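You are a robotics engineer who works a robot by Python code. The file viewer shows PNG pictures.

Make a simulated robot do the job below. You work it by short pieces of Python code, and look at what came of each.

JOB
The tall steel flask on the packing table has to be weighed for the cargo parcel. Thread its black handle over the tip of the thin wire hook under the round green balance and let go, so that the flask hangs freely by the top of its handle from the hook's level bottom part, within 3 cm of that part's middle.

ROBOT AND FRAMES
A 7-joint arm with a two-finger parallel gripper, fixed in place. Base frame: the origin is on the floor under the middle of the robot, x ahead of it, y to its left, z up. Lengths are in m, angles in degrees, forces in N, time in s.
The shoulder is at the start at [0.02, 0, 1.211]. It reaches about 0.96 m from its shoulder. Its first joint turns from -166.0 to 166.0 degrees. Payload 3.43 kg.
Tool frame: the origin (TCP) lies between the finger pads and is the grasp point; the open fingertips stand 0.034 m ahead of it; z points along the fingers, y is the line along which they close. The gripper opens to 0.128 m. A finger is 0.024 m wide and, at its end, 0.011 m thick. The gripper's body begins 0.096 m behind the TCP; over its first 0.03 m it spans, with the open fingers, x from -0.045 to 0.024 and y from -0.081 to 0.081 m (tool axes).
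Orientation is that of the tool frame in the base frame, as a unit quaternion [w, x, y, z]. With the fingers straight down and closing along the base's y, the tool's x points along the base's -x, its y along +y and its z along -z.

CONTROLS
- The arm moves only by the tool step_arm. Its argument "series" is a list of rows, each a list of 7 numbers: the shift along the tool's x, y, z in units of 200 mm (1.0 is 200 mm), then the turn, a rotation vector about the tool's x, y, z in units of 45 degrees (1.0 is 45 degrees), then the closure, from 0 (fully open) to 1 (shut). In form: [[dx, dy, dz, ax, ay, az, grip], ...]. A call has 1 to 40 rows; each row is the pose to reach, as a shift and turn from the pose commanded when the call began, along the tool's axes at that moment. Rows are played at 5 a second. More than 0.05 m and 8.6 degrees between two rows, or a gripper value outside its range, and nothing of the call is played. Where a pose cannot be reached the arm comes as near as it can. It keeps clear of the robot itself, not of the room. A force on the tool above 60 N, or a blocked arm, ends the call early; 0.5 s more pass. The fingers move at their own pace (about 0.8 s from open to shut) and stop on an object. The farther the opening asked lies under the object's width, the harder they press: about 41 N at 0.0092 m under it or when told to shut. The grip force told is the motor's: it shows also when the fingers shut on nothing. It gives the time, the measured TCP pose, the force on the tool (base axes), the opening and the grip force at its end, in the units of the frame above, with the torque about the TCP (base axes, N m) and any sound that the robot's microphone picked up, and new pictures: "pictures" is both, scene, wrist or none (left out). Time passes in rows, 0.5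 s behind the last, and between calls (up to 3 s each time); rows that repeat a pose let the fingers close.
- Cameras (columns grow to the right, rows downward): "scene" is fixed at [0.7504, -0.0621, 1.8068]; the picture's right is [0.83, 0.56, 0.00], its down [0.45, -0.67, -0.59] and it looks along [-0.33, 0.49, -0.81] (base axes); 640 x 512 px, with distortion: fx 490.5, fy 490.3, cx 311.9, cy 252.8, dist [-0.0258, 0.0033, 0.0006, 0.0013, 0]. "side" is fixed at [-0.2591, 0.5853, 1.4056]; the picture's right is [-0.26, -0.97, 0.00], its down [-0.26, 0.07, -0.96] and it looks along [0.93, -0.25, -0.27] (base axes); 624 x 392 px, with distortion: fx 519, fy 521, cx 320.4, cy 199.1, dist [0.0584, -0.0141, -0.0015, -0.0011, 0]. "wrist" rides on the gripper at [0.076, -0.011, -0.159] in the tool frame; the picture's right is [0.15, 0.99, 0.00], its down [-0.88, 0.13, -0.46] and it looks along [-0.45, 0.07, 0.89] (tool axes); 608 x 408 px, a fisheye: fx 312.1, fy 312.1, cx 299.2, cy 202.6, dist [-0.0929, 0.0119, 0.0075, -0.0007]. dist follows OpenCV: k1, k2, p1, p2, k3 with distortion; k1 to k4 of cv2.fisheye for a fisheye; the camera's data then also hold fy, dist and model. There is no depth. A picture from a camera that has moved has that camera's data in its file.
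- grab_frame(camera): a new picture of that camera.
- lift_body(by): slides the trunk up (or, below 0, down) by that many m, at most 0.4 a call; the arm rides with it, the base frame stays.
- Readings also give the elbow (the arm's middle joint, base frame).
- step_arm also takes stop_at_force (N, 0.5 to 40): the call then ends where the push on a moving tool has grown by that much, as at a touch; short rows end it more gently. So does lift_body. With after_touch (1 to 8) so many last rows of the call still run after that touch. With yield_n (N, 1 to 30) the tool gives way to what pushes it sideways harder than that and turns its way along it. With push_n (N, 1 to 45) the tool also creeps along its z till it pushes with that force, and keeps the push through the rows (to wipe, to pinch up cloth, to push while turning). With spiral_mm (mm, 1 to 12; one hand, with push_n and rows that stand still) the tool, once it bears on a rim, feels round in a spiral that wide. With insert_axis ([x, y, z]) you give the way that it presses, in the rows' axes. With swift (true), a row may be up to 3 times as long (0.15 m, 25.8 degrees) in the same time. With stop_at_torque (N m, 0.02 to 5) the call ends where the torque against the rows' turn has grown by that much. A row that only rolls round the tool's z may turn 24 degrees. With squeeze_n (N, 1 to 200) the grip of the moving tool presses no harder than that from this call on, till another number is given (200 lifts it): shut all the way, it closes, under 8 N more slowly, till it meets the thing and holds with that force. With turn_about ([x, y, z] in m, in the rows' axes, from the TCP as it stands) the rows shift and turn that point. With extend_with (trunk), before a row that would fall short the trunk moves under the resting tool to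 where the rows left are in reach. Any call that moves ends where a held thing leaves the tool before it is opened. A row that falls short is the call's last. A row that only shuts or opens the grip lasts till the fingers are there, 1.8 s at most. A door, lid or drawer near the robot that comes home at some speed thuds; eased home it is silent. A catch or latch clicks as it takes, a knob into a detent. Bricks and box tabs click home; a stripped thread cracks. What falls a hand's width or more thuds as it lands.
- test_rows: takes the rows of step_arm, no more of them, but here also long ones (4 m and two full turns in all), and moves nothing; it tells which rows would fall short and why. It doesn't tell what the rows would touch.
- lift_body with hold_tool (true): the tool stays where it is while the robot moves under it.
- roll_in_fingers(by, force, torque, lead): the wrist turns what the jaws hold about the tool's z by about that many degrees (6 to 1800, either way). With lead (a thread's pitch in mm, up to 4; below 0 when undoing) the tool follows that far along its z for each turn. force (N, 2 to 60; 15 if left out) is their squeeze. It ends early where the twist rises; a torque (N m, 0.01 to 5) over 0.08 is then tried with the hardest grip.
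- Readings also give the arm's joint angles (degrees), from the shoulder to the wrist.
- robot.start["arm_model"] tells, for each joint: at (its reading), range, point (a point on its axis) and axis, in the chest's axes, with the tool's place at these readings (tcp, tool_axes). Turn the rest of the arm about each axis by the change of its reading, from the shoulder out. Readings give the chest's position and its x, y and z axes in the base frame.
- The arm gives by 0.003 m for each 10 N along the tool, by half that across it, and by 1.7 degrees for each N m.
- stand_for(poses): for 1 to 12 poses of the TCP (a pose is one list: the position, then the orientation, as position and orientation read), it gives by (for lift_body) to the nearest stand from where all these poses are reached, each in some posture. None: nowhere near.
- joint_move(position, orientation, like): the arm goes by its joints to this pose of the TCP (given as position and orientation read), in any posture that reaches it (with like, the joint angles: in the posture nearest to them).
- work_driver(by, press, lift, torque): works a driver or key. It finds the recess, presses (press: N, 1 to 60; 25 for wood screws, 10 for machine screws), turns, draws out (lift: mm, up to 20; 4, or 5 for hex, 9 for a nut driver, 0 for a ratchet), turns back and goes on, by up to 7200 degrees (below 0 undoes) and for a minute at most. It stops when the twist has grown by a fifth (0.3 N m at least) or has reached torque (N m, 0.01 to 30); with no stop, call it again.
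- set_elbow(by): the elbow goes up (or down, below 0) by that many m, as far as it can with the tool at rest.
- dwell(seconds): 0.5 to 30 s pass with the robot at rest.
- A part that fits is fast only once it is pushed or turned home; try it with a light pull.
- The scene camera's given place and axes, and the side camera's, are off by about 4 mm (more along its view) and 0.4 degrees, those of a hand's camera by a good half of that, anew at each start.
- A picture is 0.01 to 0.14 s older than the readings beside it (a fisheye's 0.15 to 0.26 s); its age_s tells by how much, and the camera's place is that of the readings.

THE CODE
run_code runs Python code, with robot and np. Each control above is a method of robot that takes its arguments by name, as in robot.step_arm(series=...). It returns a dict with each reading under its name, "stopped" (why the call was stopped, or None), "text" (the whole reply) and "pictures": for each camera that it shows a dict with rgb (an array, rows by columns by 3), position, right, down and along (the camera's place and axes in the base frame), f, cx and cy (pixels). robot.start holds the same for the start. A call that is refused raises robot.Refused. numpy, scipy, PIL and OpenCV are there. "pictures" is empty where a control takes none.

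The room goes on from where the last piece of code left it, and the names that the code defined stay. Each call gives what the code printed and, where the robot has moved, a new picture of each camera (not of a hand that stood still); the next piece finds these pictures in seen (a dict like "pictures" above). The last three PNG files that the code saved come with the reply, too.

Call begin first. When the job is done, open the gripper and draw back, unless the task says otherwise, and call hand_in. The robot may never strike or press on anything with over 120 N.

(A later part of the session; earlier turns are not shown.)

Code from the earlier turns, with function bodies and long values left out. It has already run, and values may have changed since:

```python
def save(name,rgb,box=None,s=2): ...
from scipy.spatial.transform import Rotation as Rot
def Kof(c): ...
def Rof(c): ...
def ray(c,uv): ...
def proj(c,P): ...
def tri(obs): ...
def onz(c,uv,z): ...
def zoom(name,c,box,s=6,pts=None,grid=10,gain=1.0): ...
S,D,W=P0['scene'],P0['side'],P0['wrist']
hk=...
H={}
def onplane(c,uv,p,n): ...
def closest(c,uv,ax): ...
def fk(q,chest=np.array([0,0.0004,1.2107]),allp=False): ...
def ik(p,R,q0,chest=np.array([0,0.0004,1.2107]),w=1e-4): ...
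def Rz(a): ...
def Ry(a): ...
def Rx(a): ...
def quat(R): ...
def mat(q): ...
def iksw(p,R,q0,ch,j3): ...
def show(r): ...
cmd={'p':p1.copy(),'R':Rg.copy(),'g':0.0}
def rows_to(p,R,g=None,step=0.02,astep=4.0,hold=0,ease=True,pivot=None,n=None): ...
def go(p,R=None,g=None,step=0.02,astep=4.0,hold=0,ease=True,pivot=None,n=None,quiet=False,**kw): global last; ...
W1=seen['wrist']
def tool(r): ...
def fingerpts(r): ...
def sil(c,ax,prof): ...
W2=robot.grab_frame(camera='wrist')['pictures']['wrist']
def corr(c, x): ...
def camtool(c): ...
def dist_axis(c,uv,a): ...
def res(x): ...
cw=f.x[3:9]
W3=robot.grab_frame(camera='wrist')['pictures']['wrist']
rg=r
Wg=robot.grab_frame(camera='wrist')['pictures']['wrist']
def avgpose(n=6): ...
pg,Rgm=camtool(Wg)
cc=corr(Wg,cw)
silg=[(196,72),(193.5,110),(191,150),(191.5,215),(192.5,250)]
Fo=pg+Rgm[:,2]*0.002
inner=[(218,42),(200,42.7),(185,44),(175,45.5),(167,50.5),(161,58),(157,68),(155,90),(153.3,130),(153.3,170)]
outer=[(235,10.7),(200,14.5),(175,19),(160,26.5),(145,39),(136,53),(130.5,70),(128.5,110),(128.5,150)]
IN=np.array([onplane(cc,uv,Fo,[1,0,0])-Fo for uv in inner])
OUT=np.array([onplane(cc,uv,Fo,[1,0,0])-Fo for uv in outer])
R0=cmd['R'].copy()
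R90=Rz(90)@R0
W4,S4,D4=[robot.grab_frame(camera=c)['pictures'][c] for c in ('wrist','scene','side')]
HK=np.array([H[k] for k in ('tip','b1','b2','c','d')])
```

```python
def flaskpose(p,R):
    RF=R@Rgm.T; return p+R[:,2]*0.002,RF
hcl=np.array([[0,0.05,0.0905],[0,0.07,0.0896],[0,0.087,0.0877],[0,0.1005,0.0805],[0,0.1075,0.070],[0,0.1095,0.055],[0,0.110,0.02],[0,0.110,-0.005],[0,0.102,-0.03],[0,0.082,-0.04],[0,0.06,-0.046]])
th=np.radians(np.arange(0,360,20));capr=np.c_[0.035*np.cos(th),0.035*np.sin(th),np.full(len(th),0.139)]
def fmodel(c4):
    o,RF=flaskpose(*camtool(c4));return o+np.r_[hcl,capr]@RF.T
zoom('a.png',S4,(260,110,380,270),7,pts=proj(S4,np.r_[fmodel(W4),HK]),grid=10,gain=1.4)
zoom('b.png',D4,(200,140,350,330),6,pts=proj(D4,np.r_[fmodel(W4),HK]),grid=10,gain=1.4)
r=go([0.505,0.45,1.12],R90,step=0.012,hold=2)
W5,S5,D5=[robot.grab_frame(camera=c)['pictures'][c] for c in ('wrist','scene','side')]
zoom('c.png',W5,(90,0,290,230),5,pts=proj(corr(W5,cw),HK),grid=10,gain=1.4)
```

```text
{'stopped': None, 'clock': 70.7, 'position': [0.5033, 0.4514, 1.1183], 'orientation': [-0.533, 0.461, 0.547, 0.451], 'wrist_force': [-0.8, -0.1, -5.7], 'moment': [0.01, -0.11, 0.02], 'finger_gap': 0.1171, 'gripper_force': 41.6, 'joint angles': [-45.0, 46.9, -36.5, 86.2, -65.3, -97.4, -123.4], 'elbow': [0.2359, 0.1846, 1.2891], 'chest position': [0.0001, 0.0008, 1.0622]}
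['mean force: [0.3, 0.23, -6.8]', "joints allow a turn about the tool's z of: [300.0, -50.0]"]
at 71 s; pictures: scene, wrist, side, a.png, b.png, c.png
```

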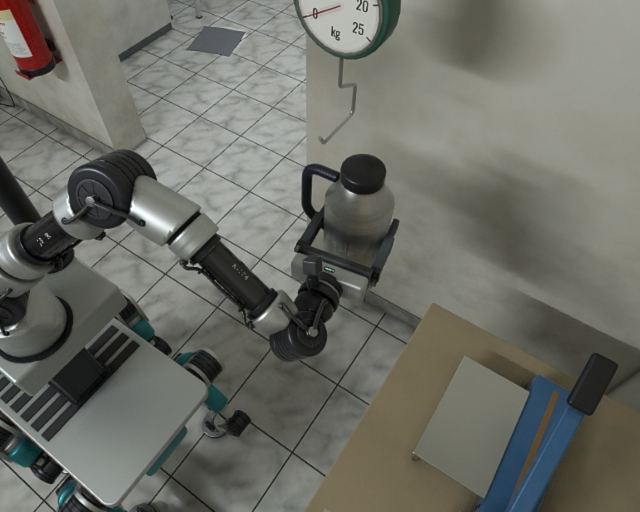

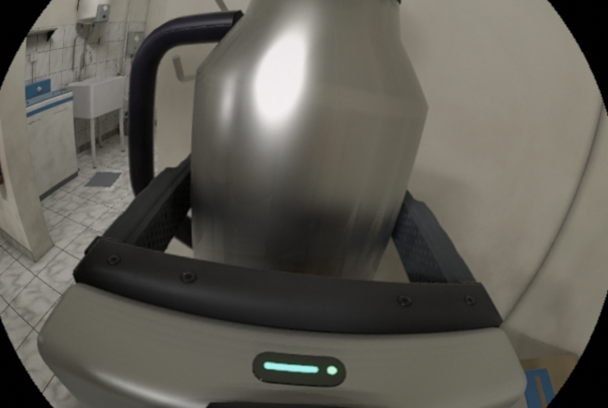

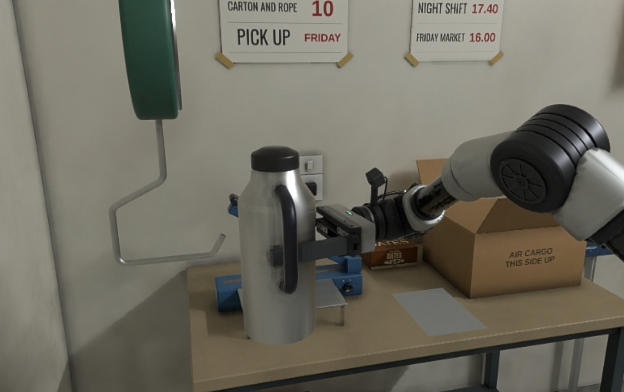

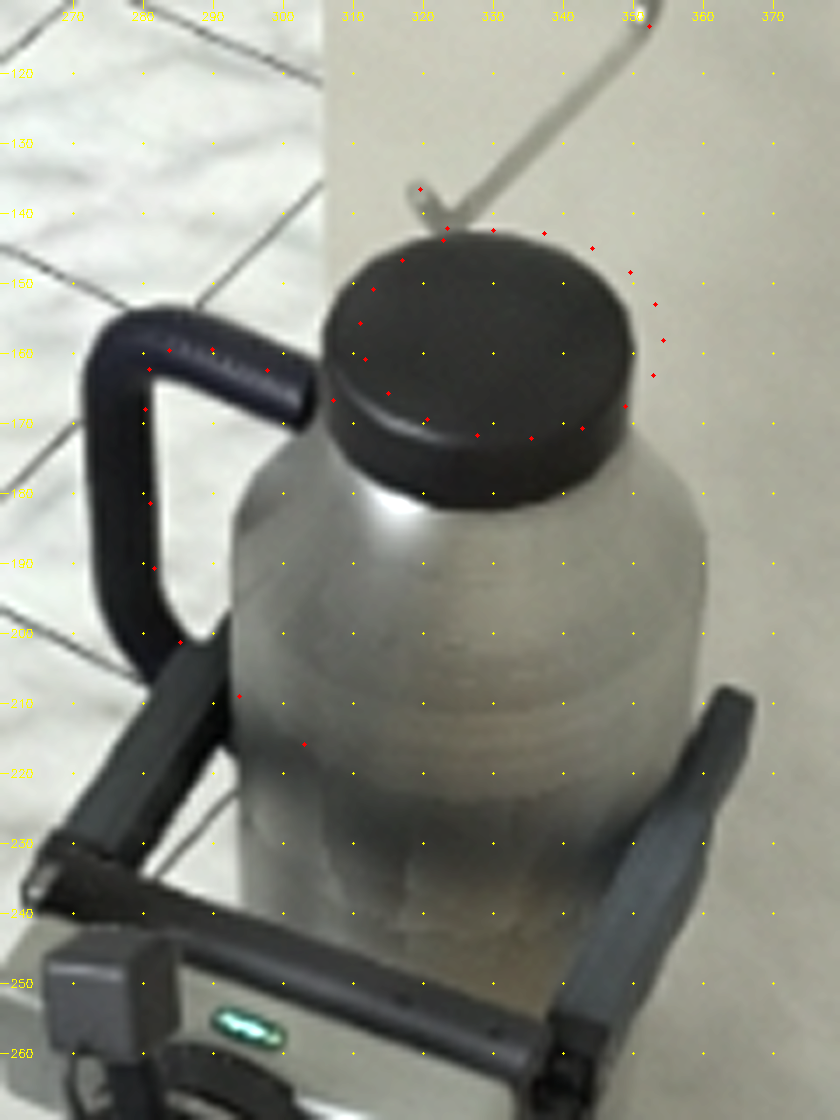

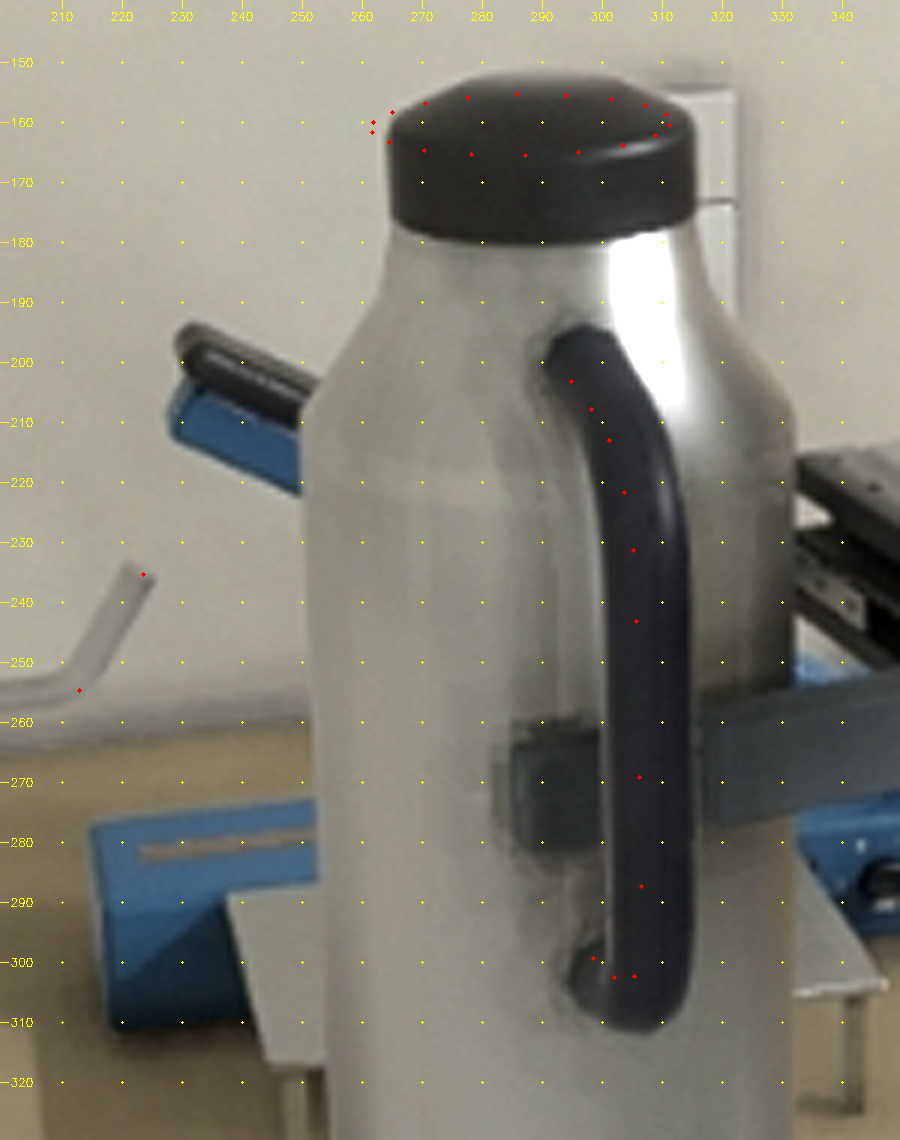

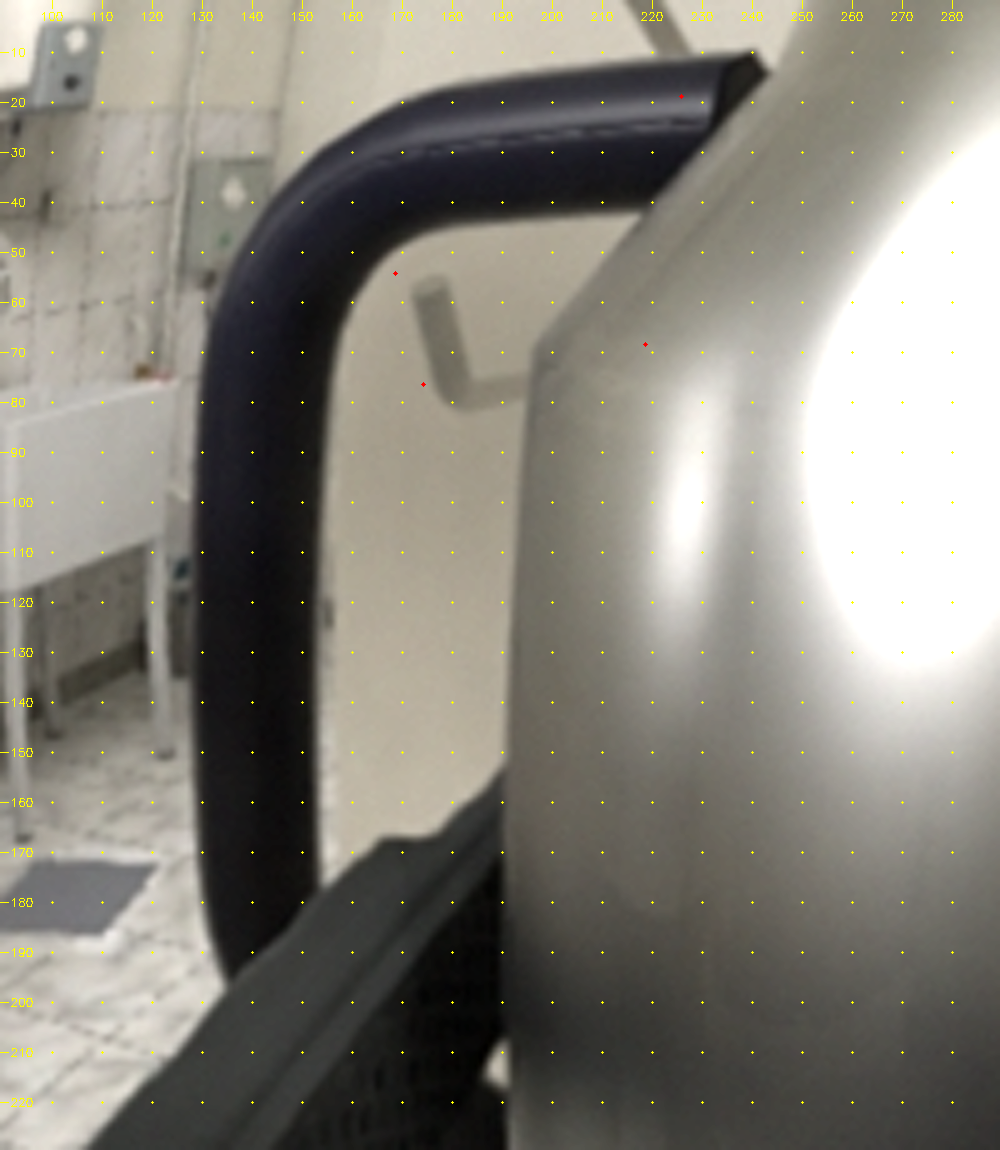

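```python
dS=np.array([-4.4,0.5]);dD=np.array([2.4,-0.5])
H2={}
wobs={'tip':(175.3,56.8),'b1':(181,79.3)}
for k,(a,b) in hk.items():
    ob=[(S,np.array(a)-dS),(D,np.array(b)-dD)]
    X,e=tri(ob);print(k,X,e,proj(corr(W5,cw),X));H2[k]=X
    if k in wobs: print('   with wrist',tri(ob+[(corr(W5,cw),wobs[k])]))
```

```text
tip [0.3618 0.5476 1.186 ] [0.0011, 0.0011] [175.6052  54.9096]
   with wrist (array([0.3617, 0.5477, 1.1852]), [0.0015, 0.001, 0.0011])
b1 [0.3617 0.5621 1.1619] [0.0016, 0.0016] [181.0273  77.166 ]
   with wrist (array([0.3618, 0.5622, 1.161 ]), [0.0021, 0.0014, 0.0013])
b2 [0.3624 0.67   1.1612] [0.0002, 0.0002] [224.3795  69.4165]
c [0.3624 0.6708 1.2309] [0.0009, 0.0009] [231.5348  19.8058]
d [0.3612 0.6123 1.2602] [0.0017, 0.0017] [214.7351  -6.9411]
at 71 s; pictures: none, as the robot has not moved
```

```python
HK=np.array([H2[k] for k in ('tip','b1','b2','c','d')]);HK[:,2]-=0.0007
def inflask(c4,P):
    o,RF=flaskpose(*camtool(c4));return (np.atleast_2d(P)-o)@RF
def look(tag=''):
    global Wn,Sn,Dn
    Wn,Sn,Dn=[robot.grab_frame(camera=c)['pictures'][c] for c in ('wrist','scene','side')]
    print('hook in flask frame (across, radial, up)\n',inflask(Wn,HK[:3]))
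    zoom('a.png',Wn,(60,0,300,230),4,pts=proj(corr(Wn,cw),HK),grid=20,gain=1.4)
    zoom('b.png',Sn,(280,40,430,230),5,pts=proj(Sn,HK)+dS,grid=20,gain=1.4)
    zoom('c.png',Dn,(80,100,320,392),3.5,pts=proj(Dn,HK)+dD,grid=20,gain=1.4)
r=go([0.442,0.46,1.128],R90,step=0.012)
r=go([0.442,0.522,1.128],R90,step=0.008,stop_at_force=4)
look()
```

```text
{'stopped': None, 'clock': 72.9, 'position': [0.4412, 0.4623, 1.1248], 'orientation': [-0.533, 0.461, 0.547, 0.452], 'wrist_force': [0.6, 0.2, -7.0], 'moment': [0.01, -0.05, 0.0], 'finger_gap': 0.1171, 'gripper_force': 40.8, 'joint angles': [-52.8, 39.3, -38.2, 99.3, -66.0, -95.2, -128.6], 'elbow': [0.1873, 0.1872, 1.3221], 'chest position': [0.0001, 0.0009, 1.062]}
["joints allow a turn about the tool's z of: [300.0, -50.0]"]
{'stopped': None, 'clock': 76.2, 'position': [0.4399, 0.5222, 1.1261], 'orientation': [-0.533, 0.461, 0.548, 0.45], 'wrist_force': [0.8, -0.7, -5.8], 'moment': [0.0, -0.12, 0.02], 'finger_gap': 0.1171, 'gripper_force': 40.8, 'joint angles': [-55.2, 42.0, -35.1, 92.6, -62.6, -88.8, -125.6], 'elbow': [0.1872, 0.2015, 1.3097], 'chest position': [0.0001, 0.0009, 1.062]}
["joints allow a turn about the tool's z of: [300.0, -50.0]"]
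hook in flask frame (across, radial, up)
 [[0.0211 0.0816 0.0572]
 [0.0357 0.0817 0.0332]
 [0.1437 0.0811 0.0332]]
at 76 s; pictures: scene, wrist, side, a.png, b.png, c.png
```

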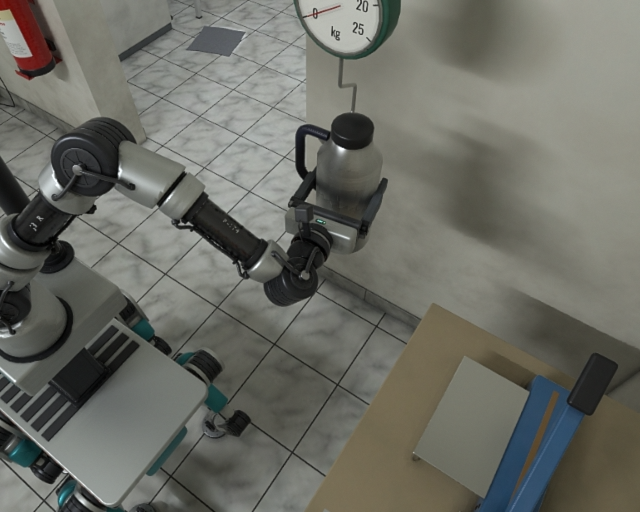

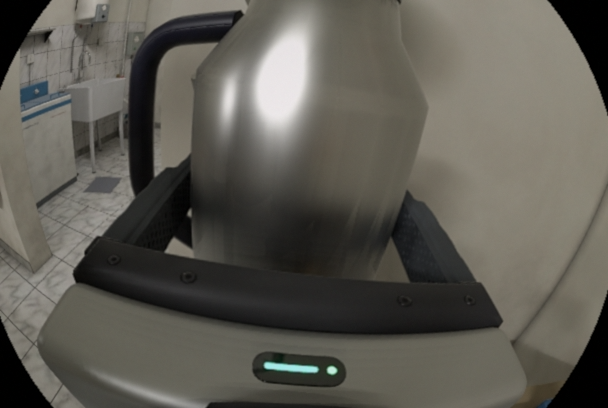

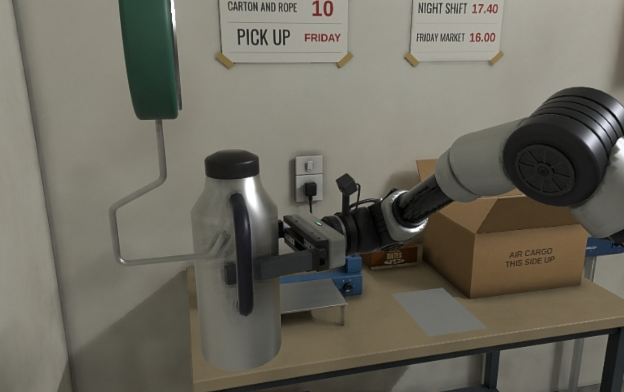

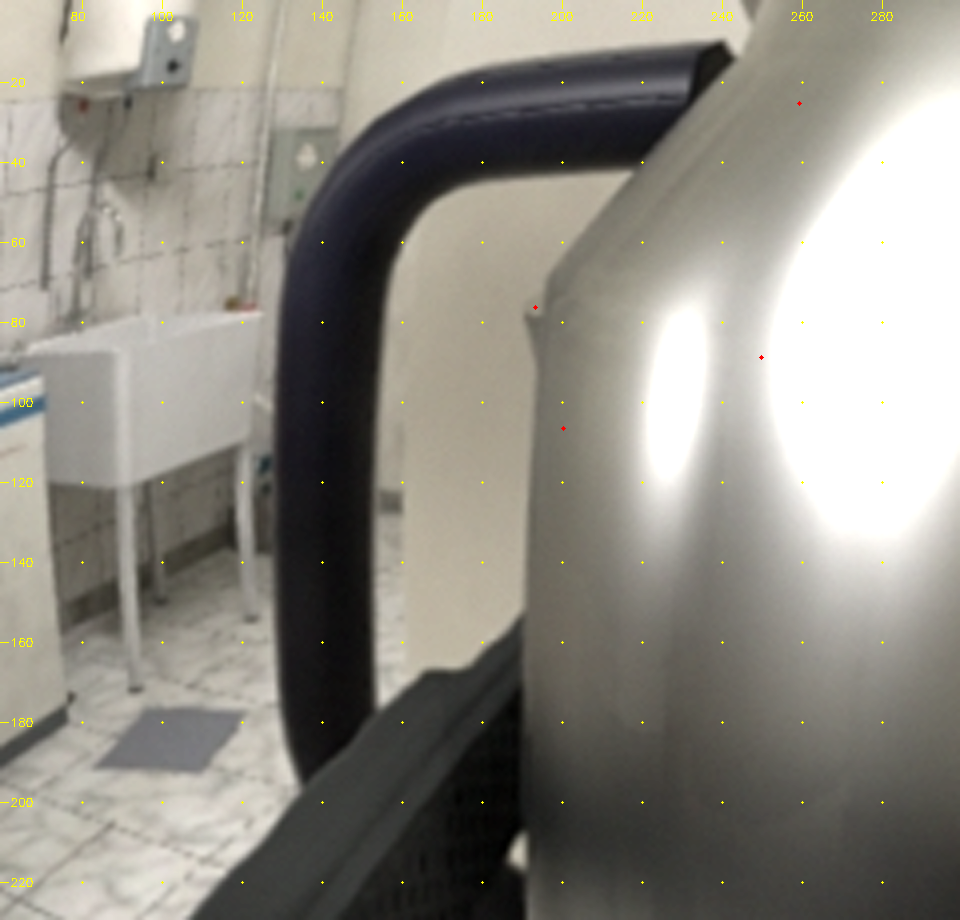

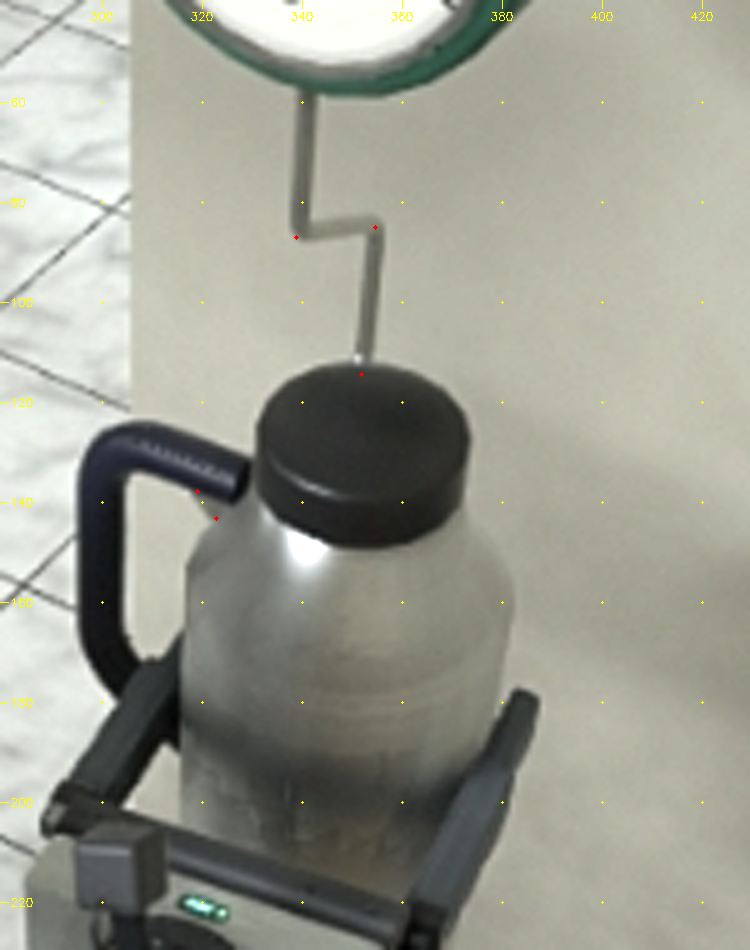

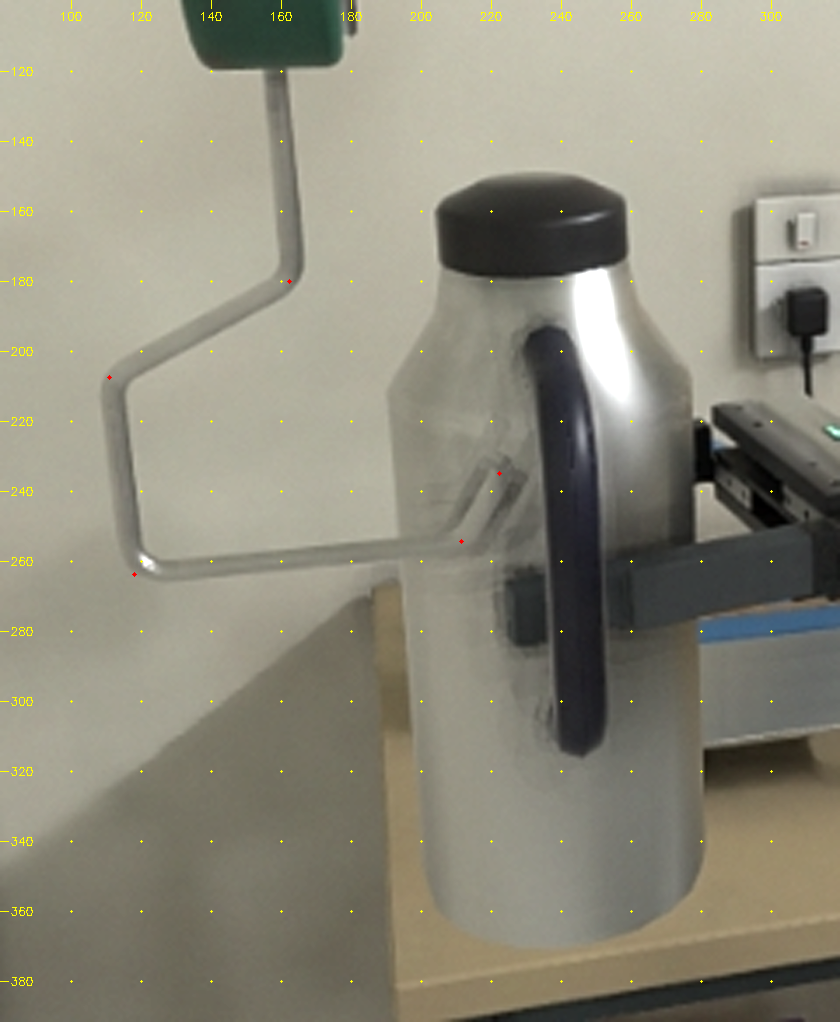

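```python
r=go([0.4415,0.572,1.128],R90,step=0.006,stop_at_force=3.5)
look()
```

```text
{'stopped': None, 'clock': 79.7, 'position': [0.4408, 0.5727, 1.1258], 'orientation': [-0.534, 0.46, 0.547, 0.451], 'wrist_force': [-0.4, -0.7, -5.9], 'moment': [0.04, -0.09, 0.01], 'finger_gap': 0.1171, 'gripper_force': 40.9, 'joint angles': [-57.5, 45.7, -34.3, 85.5, -59.5, -84.1, -122.5], 'elbow': [0.1846, 0.2241, 1.2923], 'chest position': [0.0004, -0.0005, 1.0612]}
["joints allow a turn about the tool's z of: [300.0, -120.0]"]
hook in flask frame (across, radial, up)
 [[-0.0289  0.0806  0.0593]
 [-0.0142  0.0807  0.0353]
 [ 0.0938  0.08    0.0355]]
at 80 s; pictures: scene, wrist, side, a.png, b.png, c.png
```

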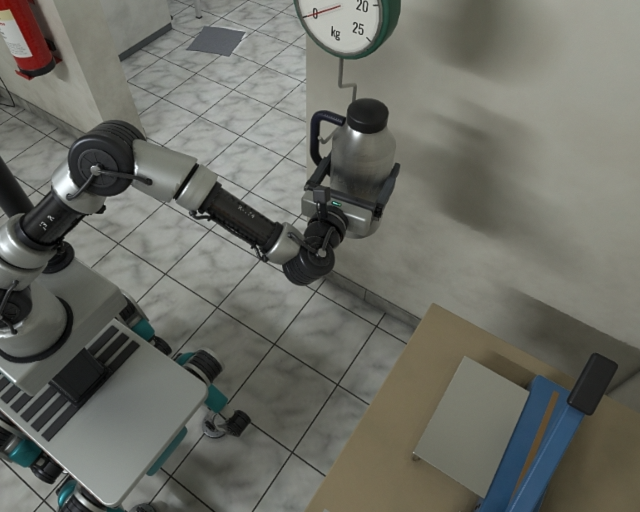

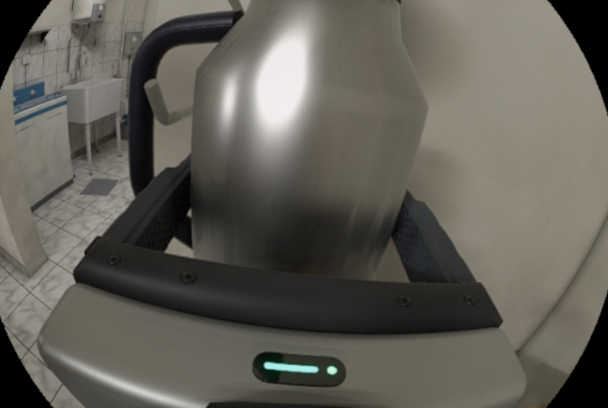

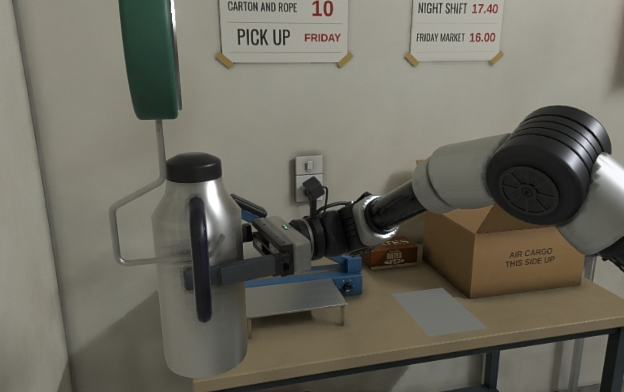

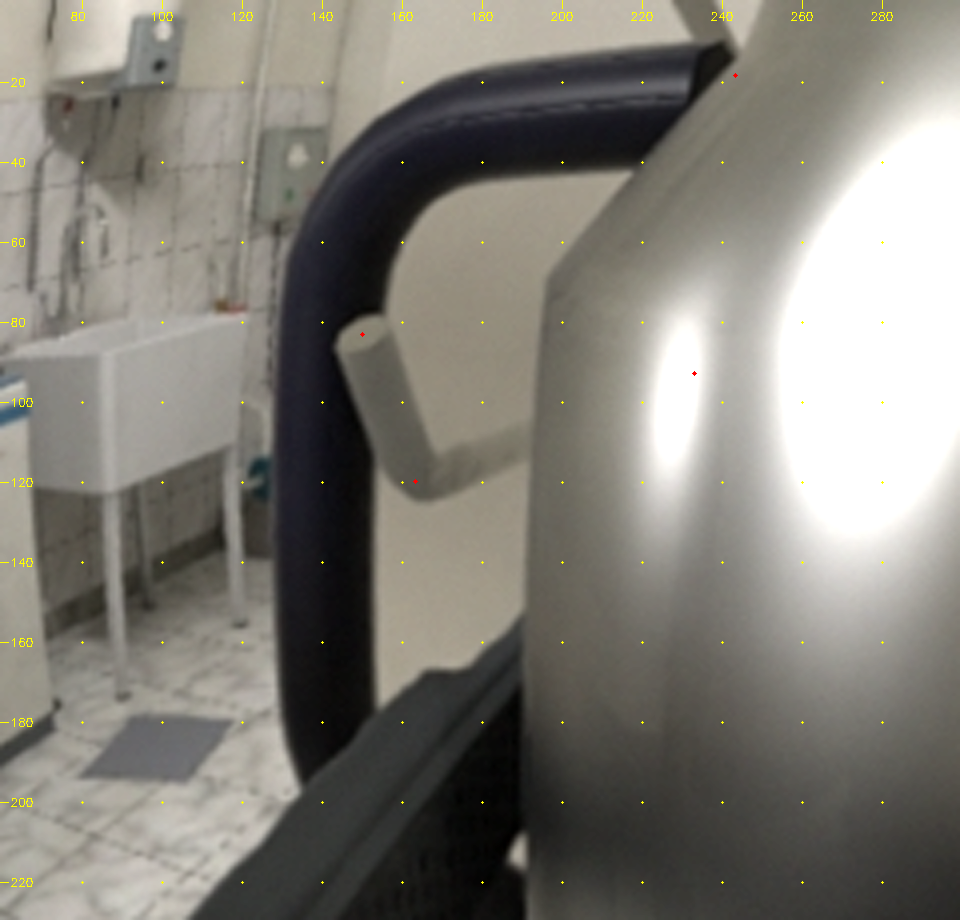

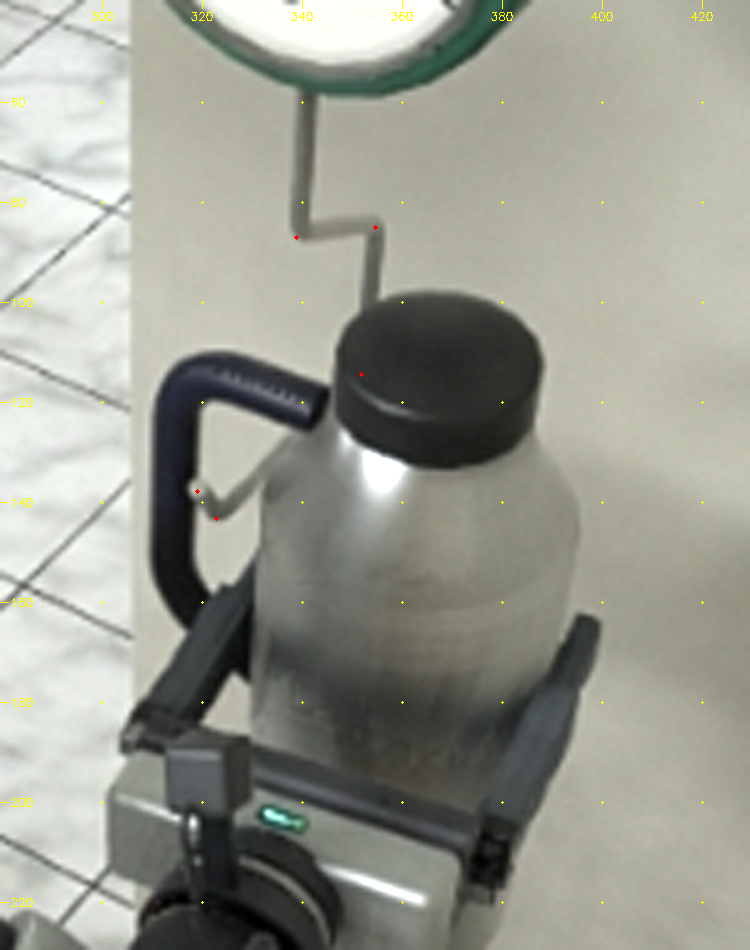

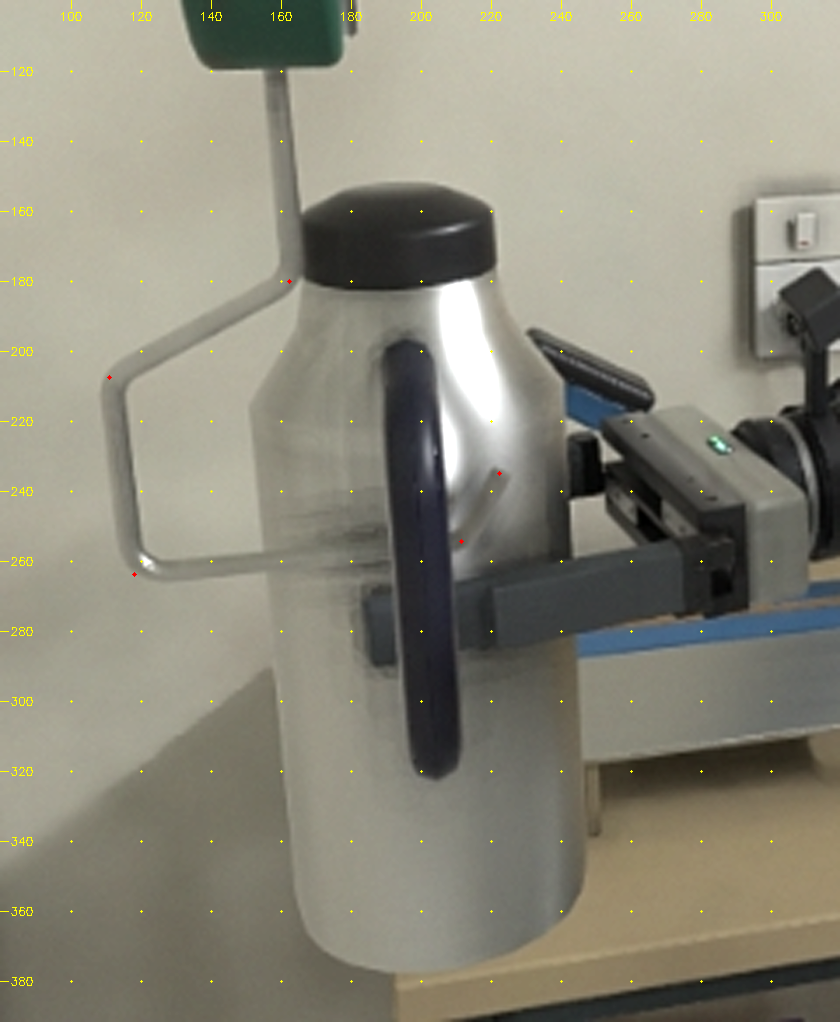

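```python
def meanFM(n=14):
    F=[];M=[]
    for i in range(n):
        r=robot.dwell(seconds=0.5);F.append(r.get('mean force',r['wrist_force']));M.append(r['moment'])
    return np.mean(F,0),np.mean(M,0),np.std(M,0)/np.sqrt(n)
wire=np.array([0.3618,0.616,1.161]);bias=np.array([0.0,0.0,0.002])
def pose_for(rw,zw,th,y=0.615):
    RF=Ry(th)@Rz(90);R=RF@R0
    o=np.array([wire[0],y,wire[2]])-RF@np.array([0,rw,zw])
    return o-R[:,2]*0.002+bias,R
def piv(rw,zw): return R0.T@np.array([0,rw,zw])+np.array([0,0,0.002])
p,R=pose_for(0.080,0.052,0);print(p)
r=go(p,R,step=0.006,stop_at_force=3.5)
FM0=meanFM();print(FM0)
p,R=pose_for(0.081,0.060,36);print(p)
print(robot.test_rows(series=rows_to(p,R,pivot=piv(0.08,0.056),astep=2.5))['text'])
r=go(p,R,astep=2.5,pivot=piv(0.08,0.056),stop_at_force=4)
FM1=meanFM();print(FM1)
look()
```

```text
[0.4421 0.613  1.111 ]
{'stopped': None, 'clock': 82.9, 'position': [0.4422, 0.6137, 1.1086], 'orientation': [-0.533, 0.461, 0.548, 0.451], 'wrist_force': [0.2, -0.6, -6.6], 'moment': [-0.01, -0.08, 0.02], 'finger_gap': 0.1171, 'gripper_force': 40.9, 'joint angles': [-57.9, 50.2, -32.2, 79.0, -57.2, -80.3, -121.5], 'elbow': [0.1937, 0.242, 1.2692], 'chest position': [0.0004, -0.0005, 1.0612]}
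["joints allow a turn about the tool's z of: [300.0, -120.0]"]
(array([-0.02  , -0.1036, -6.2621]), array([ 0.0171, -0.0729,  0.0036]), array([0.0028, 0.0037, 0.0046]))
[0.3924 0.613  1.0667]
every row is in reach
{'stopped': None, 'clock': 94.7, 'position': [0.3916, 0.6128, 1.0652], 'orientation': [0.676, -0.576, -0.357, -0.289], 'wrist_force': [-0.7, -0.7, -6.9], 'moment': [0.02, -0.11, 0.0], 'finger_gap': 0.1171, 'gripper_force': 41.3, 'joint angles': [-57.7, 49.5, -23.0, 91.2, -50.7, -82.8, -102.0], 'elbow': [0.1905, 0.2437, 1.2693], 'chest position': [-0.0001, -0.0, 1.0628]}
["joints allow a turn about the tool's z of: [290.0, -140.0]"]
(array([ 0.0014,  0.0221, -6.3464]), array([-0.0029, -0.1036,  0.0007]), array([0.0049, 0.0041, 0.0069]))
hook in flask frame (across, radial, up)
 [[-0.067   0.0967  0.0802]
 [-0.0524  0.0827  0.0607]
 [ 0.0556  0.082   0.0609]]
at 102 s; pictures: scene, wrist, side, a.png, b.png, c.png
```

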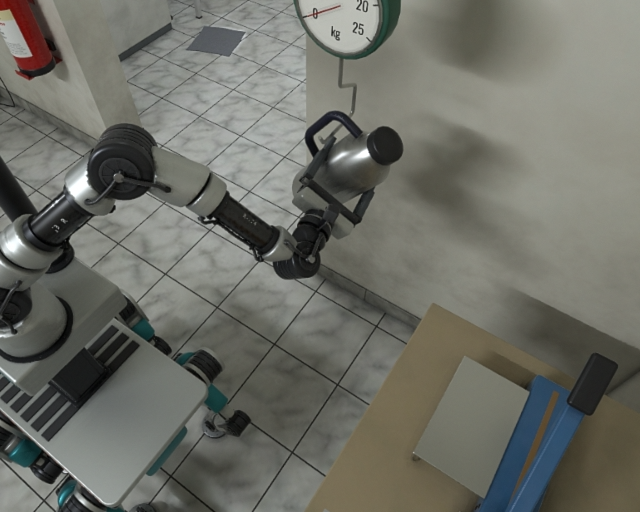

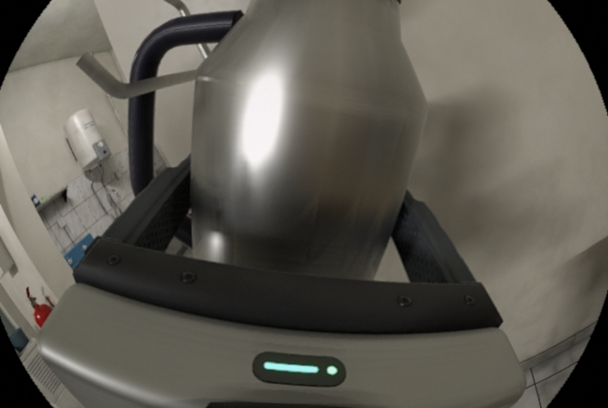

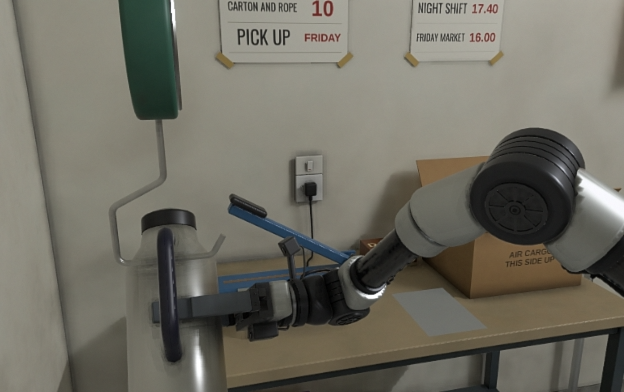

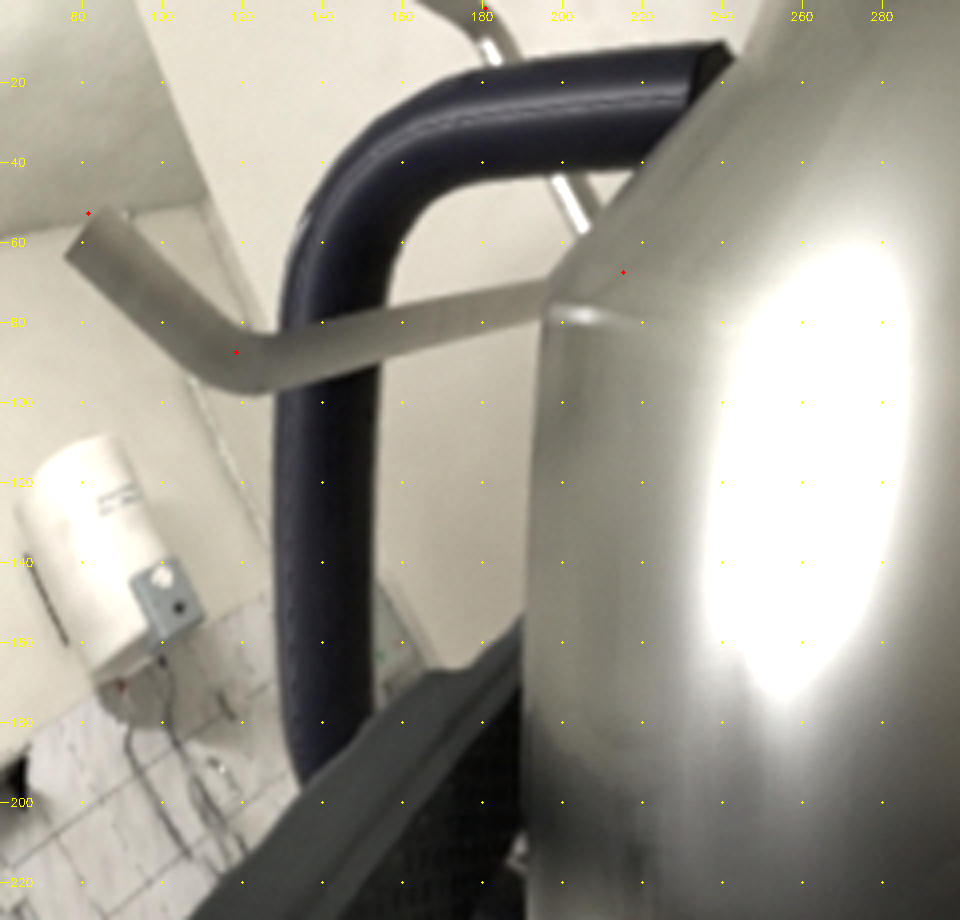

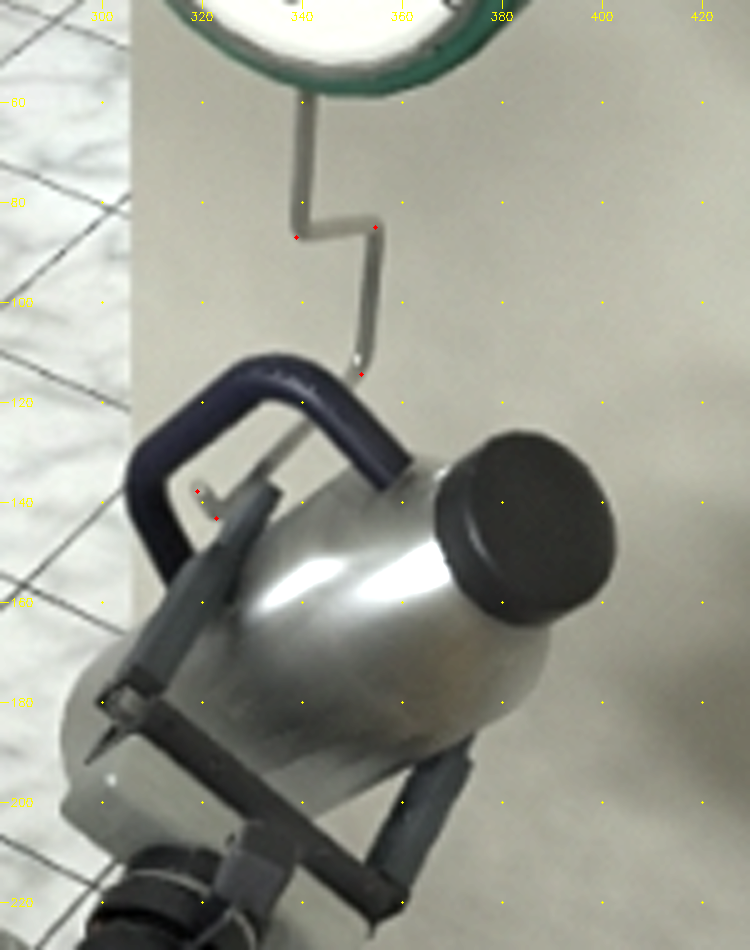

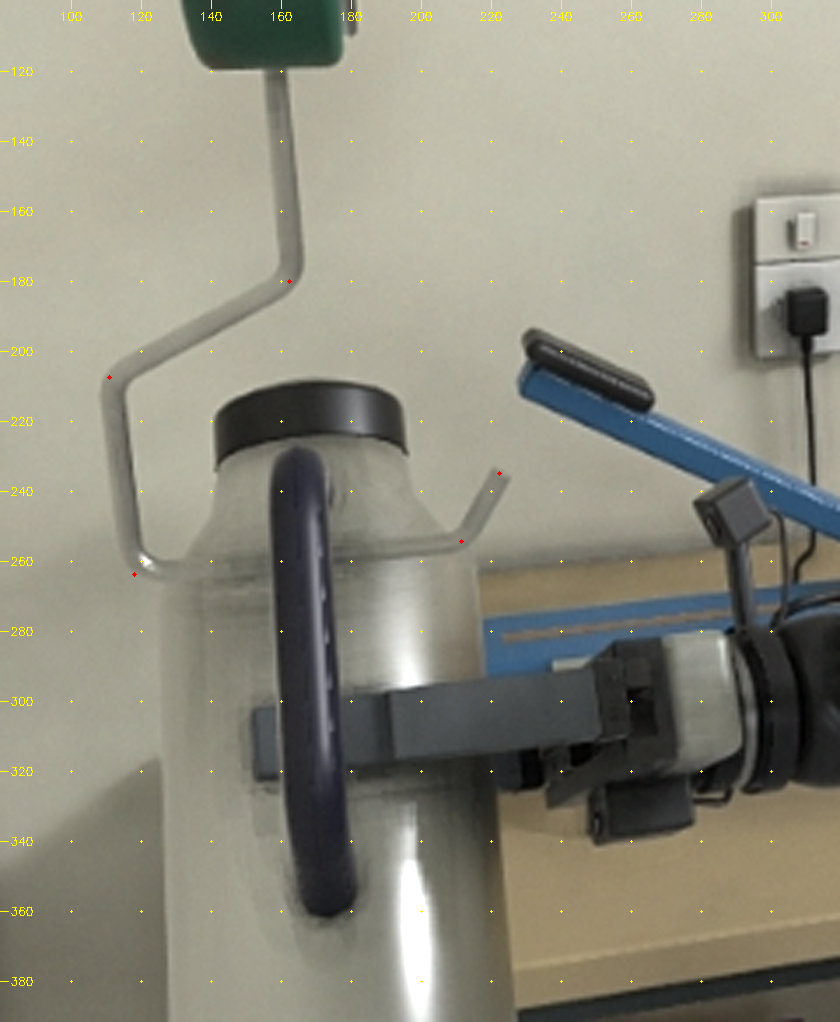

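```python
p,R=pose_for(0.0845,0.0655,43,y=0.616);print(p)
r=go(p,R,astep=2,step=0.004,pivot=piv(0.083,0.063),stop_at_force=3.5)
print(meanFM(3))
for i in range(12):
    r=go(cmd['p']+[0,0,-0.0015],n=2,hold=4,quiet=True)
    print(i,r['position'],r.get('mean force'),r['moment'])
    if r['mean force'][2]>-2.5: break
print(meanFM(6))
look()
```

```text
[0.3792 0.614  1.0573]
{'stopped': None, 'clock': 103.6, 'position': [0.3777, 0.6141, 1.057], 'orientation': [0.695, -0.594, -0.315, -0.255], 'wrist_force': [0.3, 0.3, -6.3], 'moment': [-0.01, -0.11, 0.02], 'finger_gap': 0.1171, 'gripper_force': 41.1, 'joint angles': [-57.8, 49.0, -20.6, 94.0, -49.1, -82.7, -98.6], 'elbow': [0.1875, 0.2417, 1.2742], 'chest position': [-0.0001, -0.0, 1.0627]}
["joints allow a turn about the tool's z of: [280.0, -140.0]"]
(array([-0.0667,  0.2   , -6.2833]), array([-0.01  , -0.0867, -0.0133]), array([0.0094, 0.0027, 0.0072]))
0 [0.3781, 0.6149, 1.0536] [0.13, -0.08, -6.38] [-0.03, -0.11, -0.02]
1 [0.3791, 0.6144, 1.051] [-0.08, 0.11, -6.15] [0.02, -0.13, 0.0]
2 [0.3791, 0.6144, 1.0507] [0.11, -0.19, -6.29] [-0.03, -0.13, -0.01]
3 [0.3776, 0.613, 1.0469] [0.16, 0.36, -6.02] [0.01, -0.11, 0.0]
4 [0.3778, 0.6117, 1.0468] [0.12, 0.28, -5.41] [-0.03, -0.08, -0.03]
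5 [0.3778, 0.6119, 1.0463] [-0.27, 0.24, -2.89] [-0.01, -0.07, -0.05]
6 [0.3769, 0.6126, 1.0444] [-0.31, 0.21, 0.23] [-0.02, -0.03, -0.01]
(array([-0.3783,  0.1883,  0.9467]), array([-0.0067, -0.0217, -0.005 ]), array([0.0051, 0.0086, 0.0031]))
hook in flask frame (across, radial, up)
 [[-0.0684  0.1065  0.09  ]
 [-0.0538  0.0902  0.0723]
 [ 0.0541  0.0894  0.0724]]
at 117 s; pictures: scene, wrist, side, a.png, b.png, c.png
```

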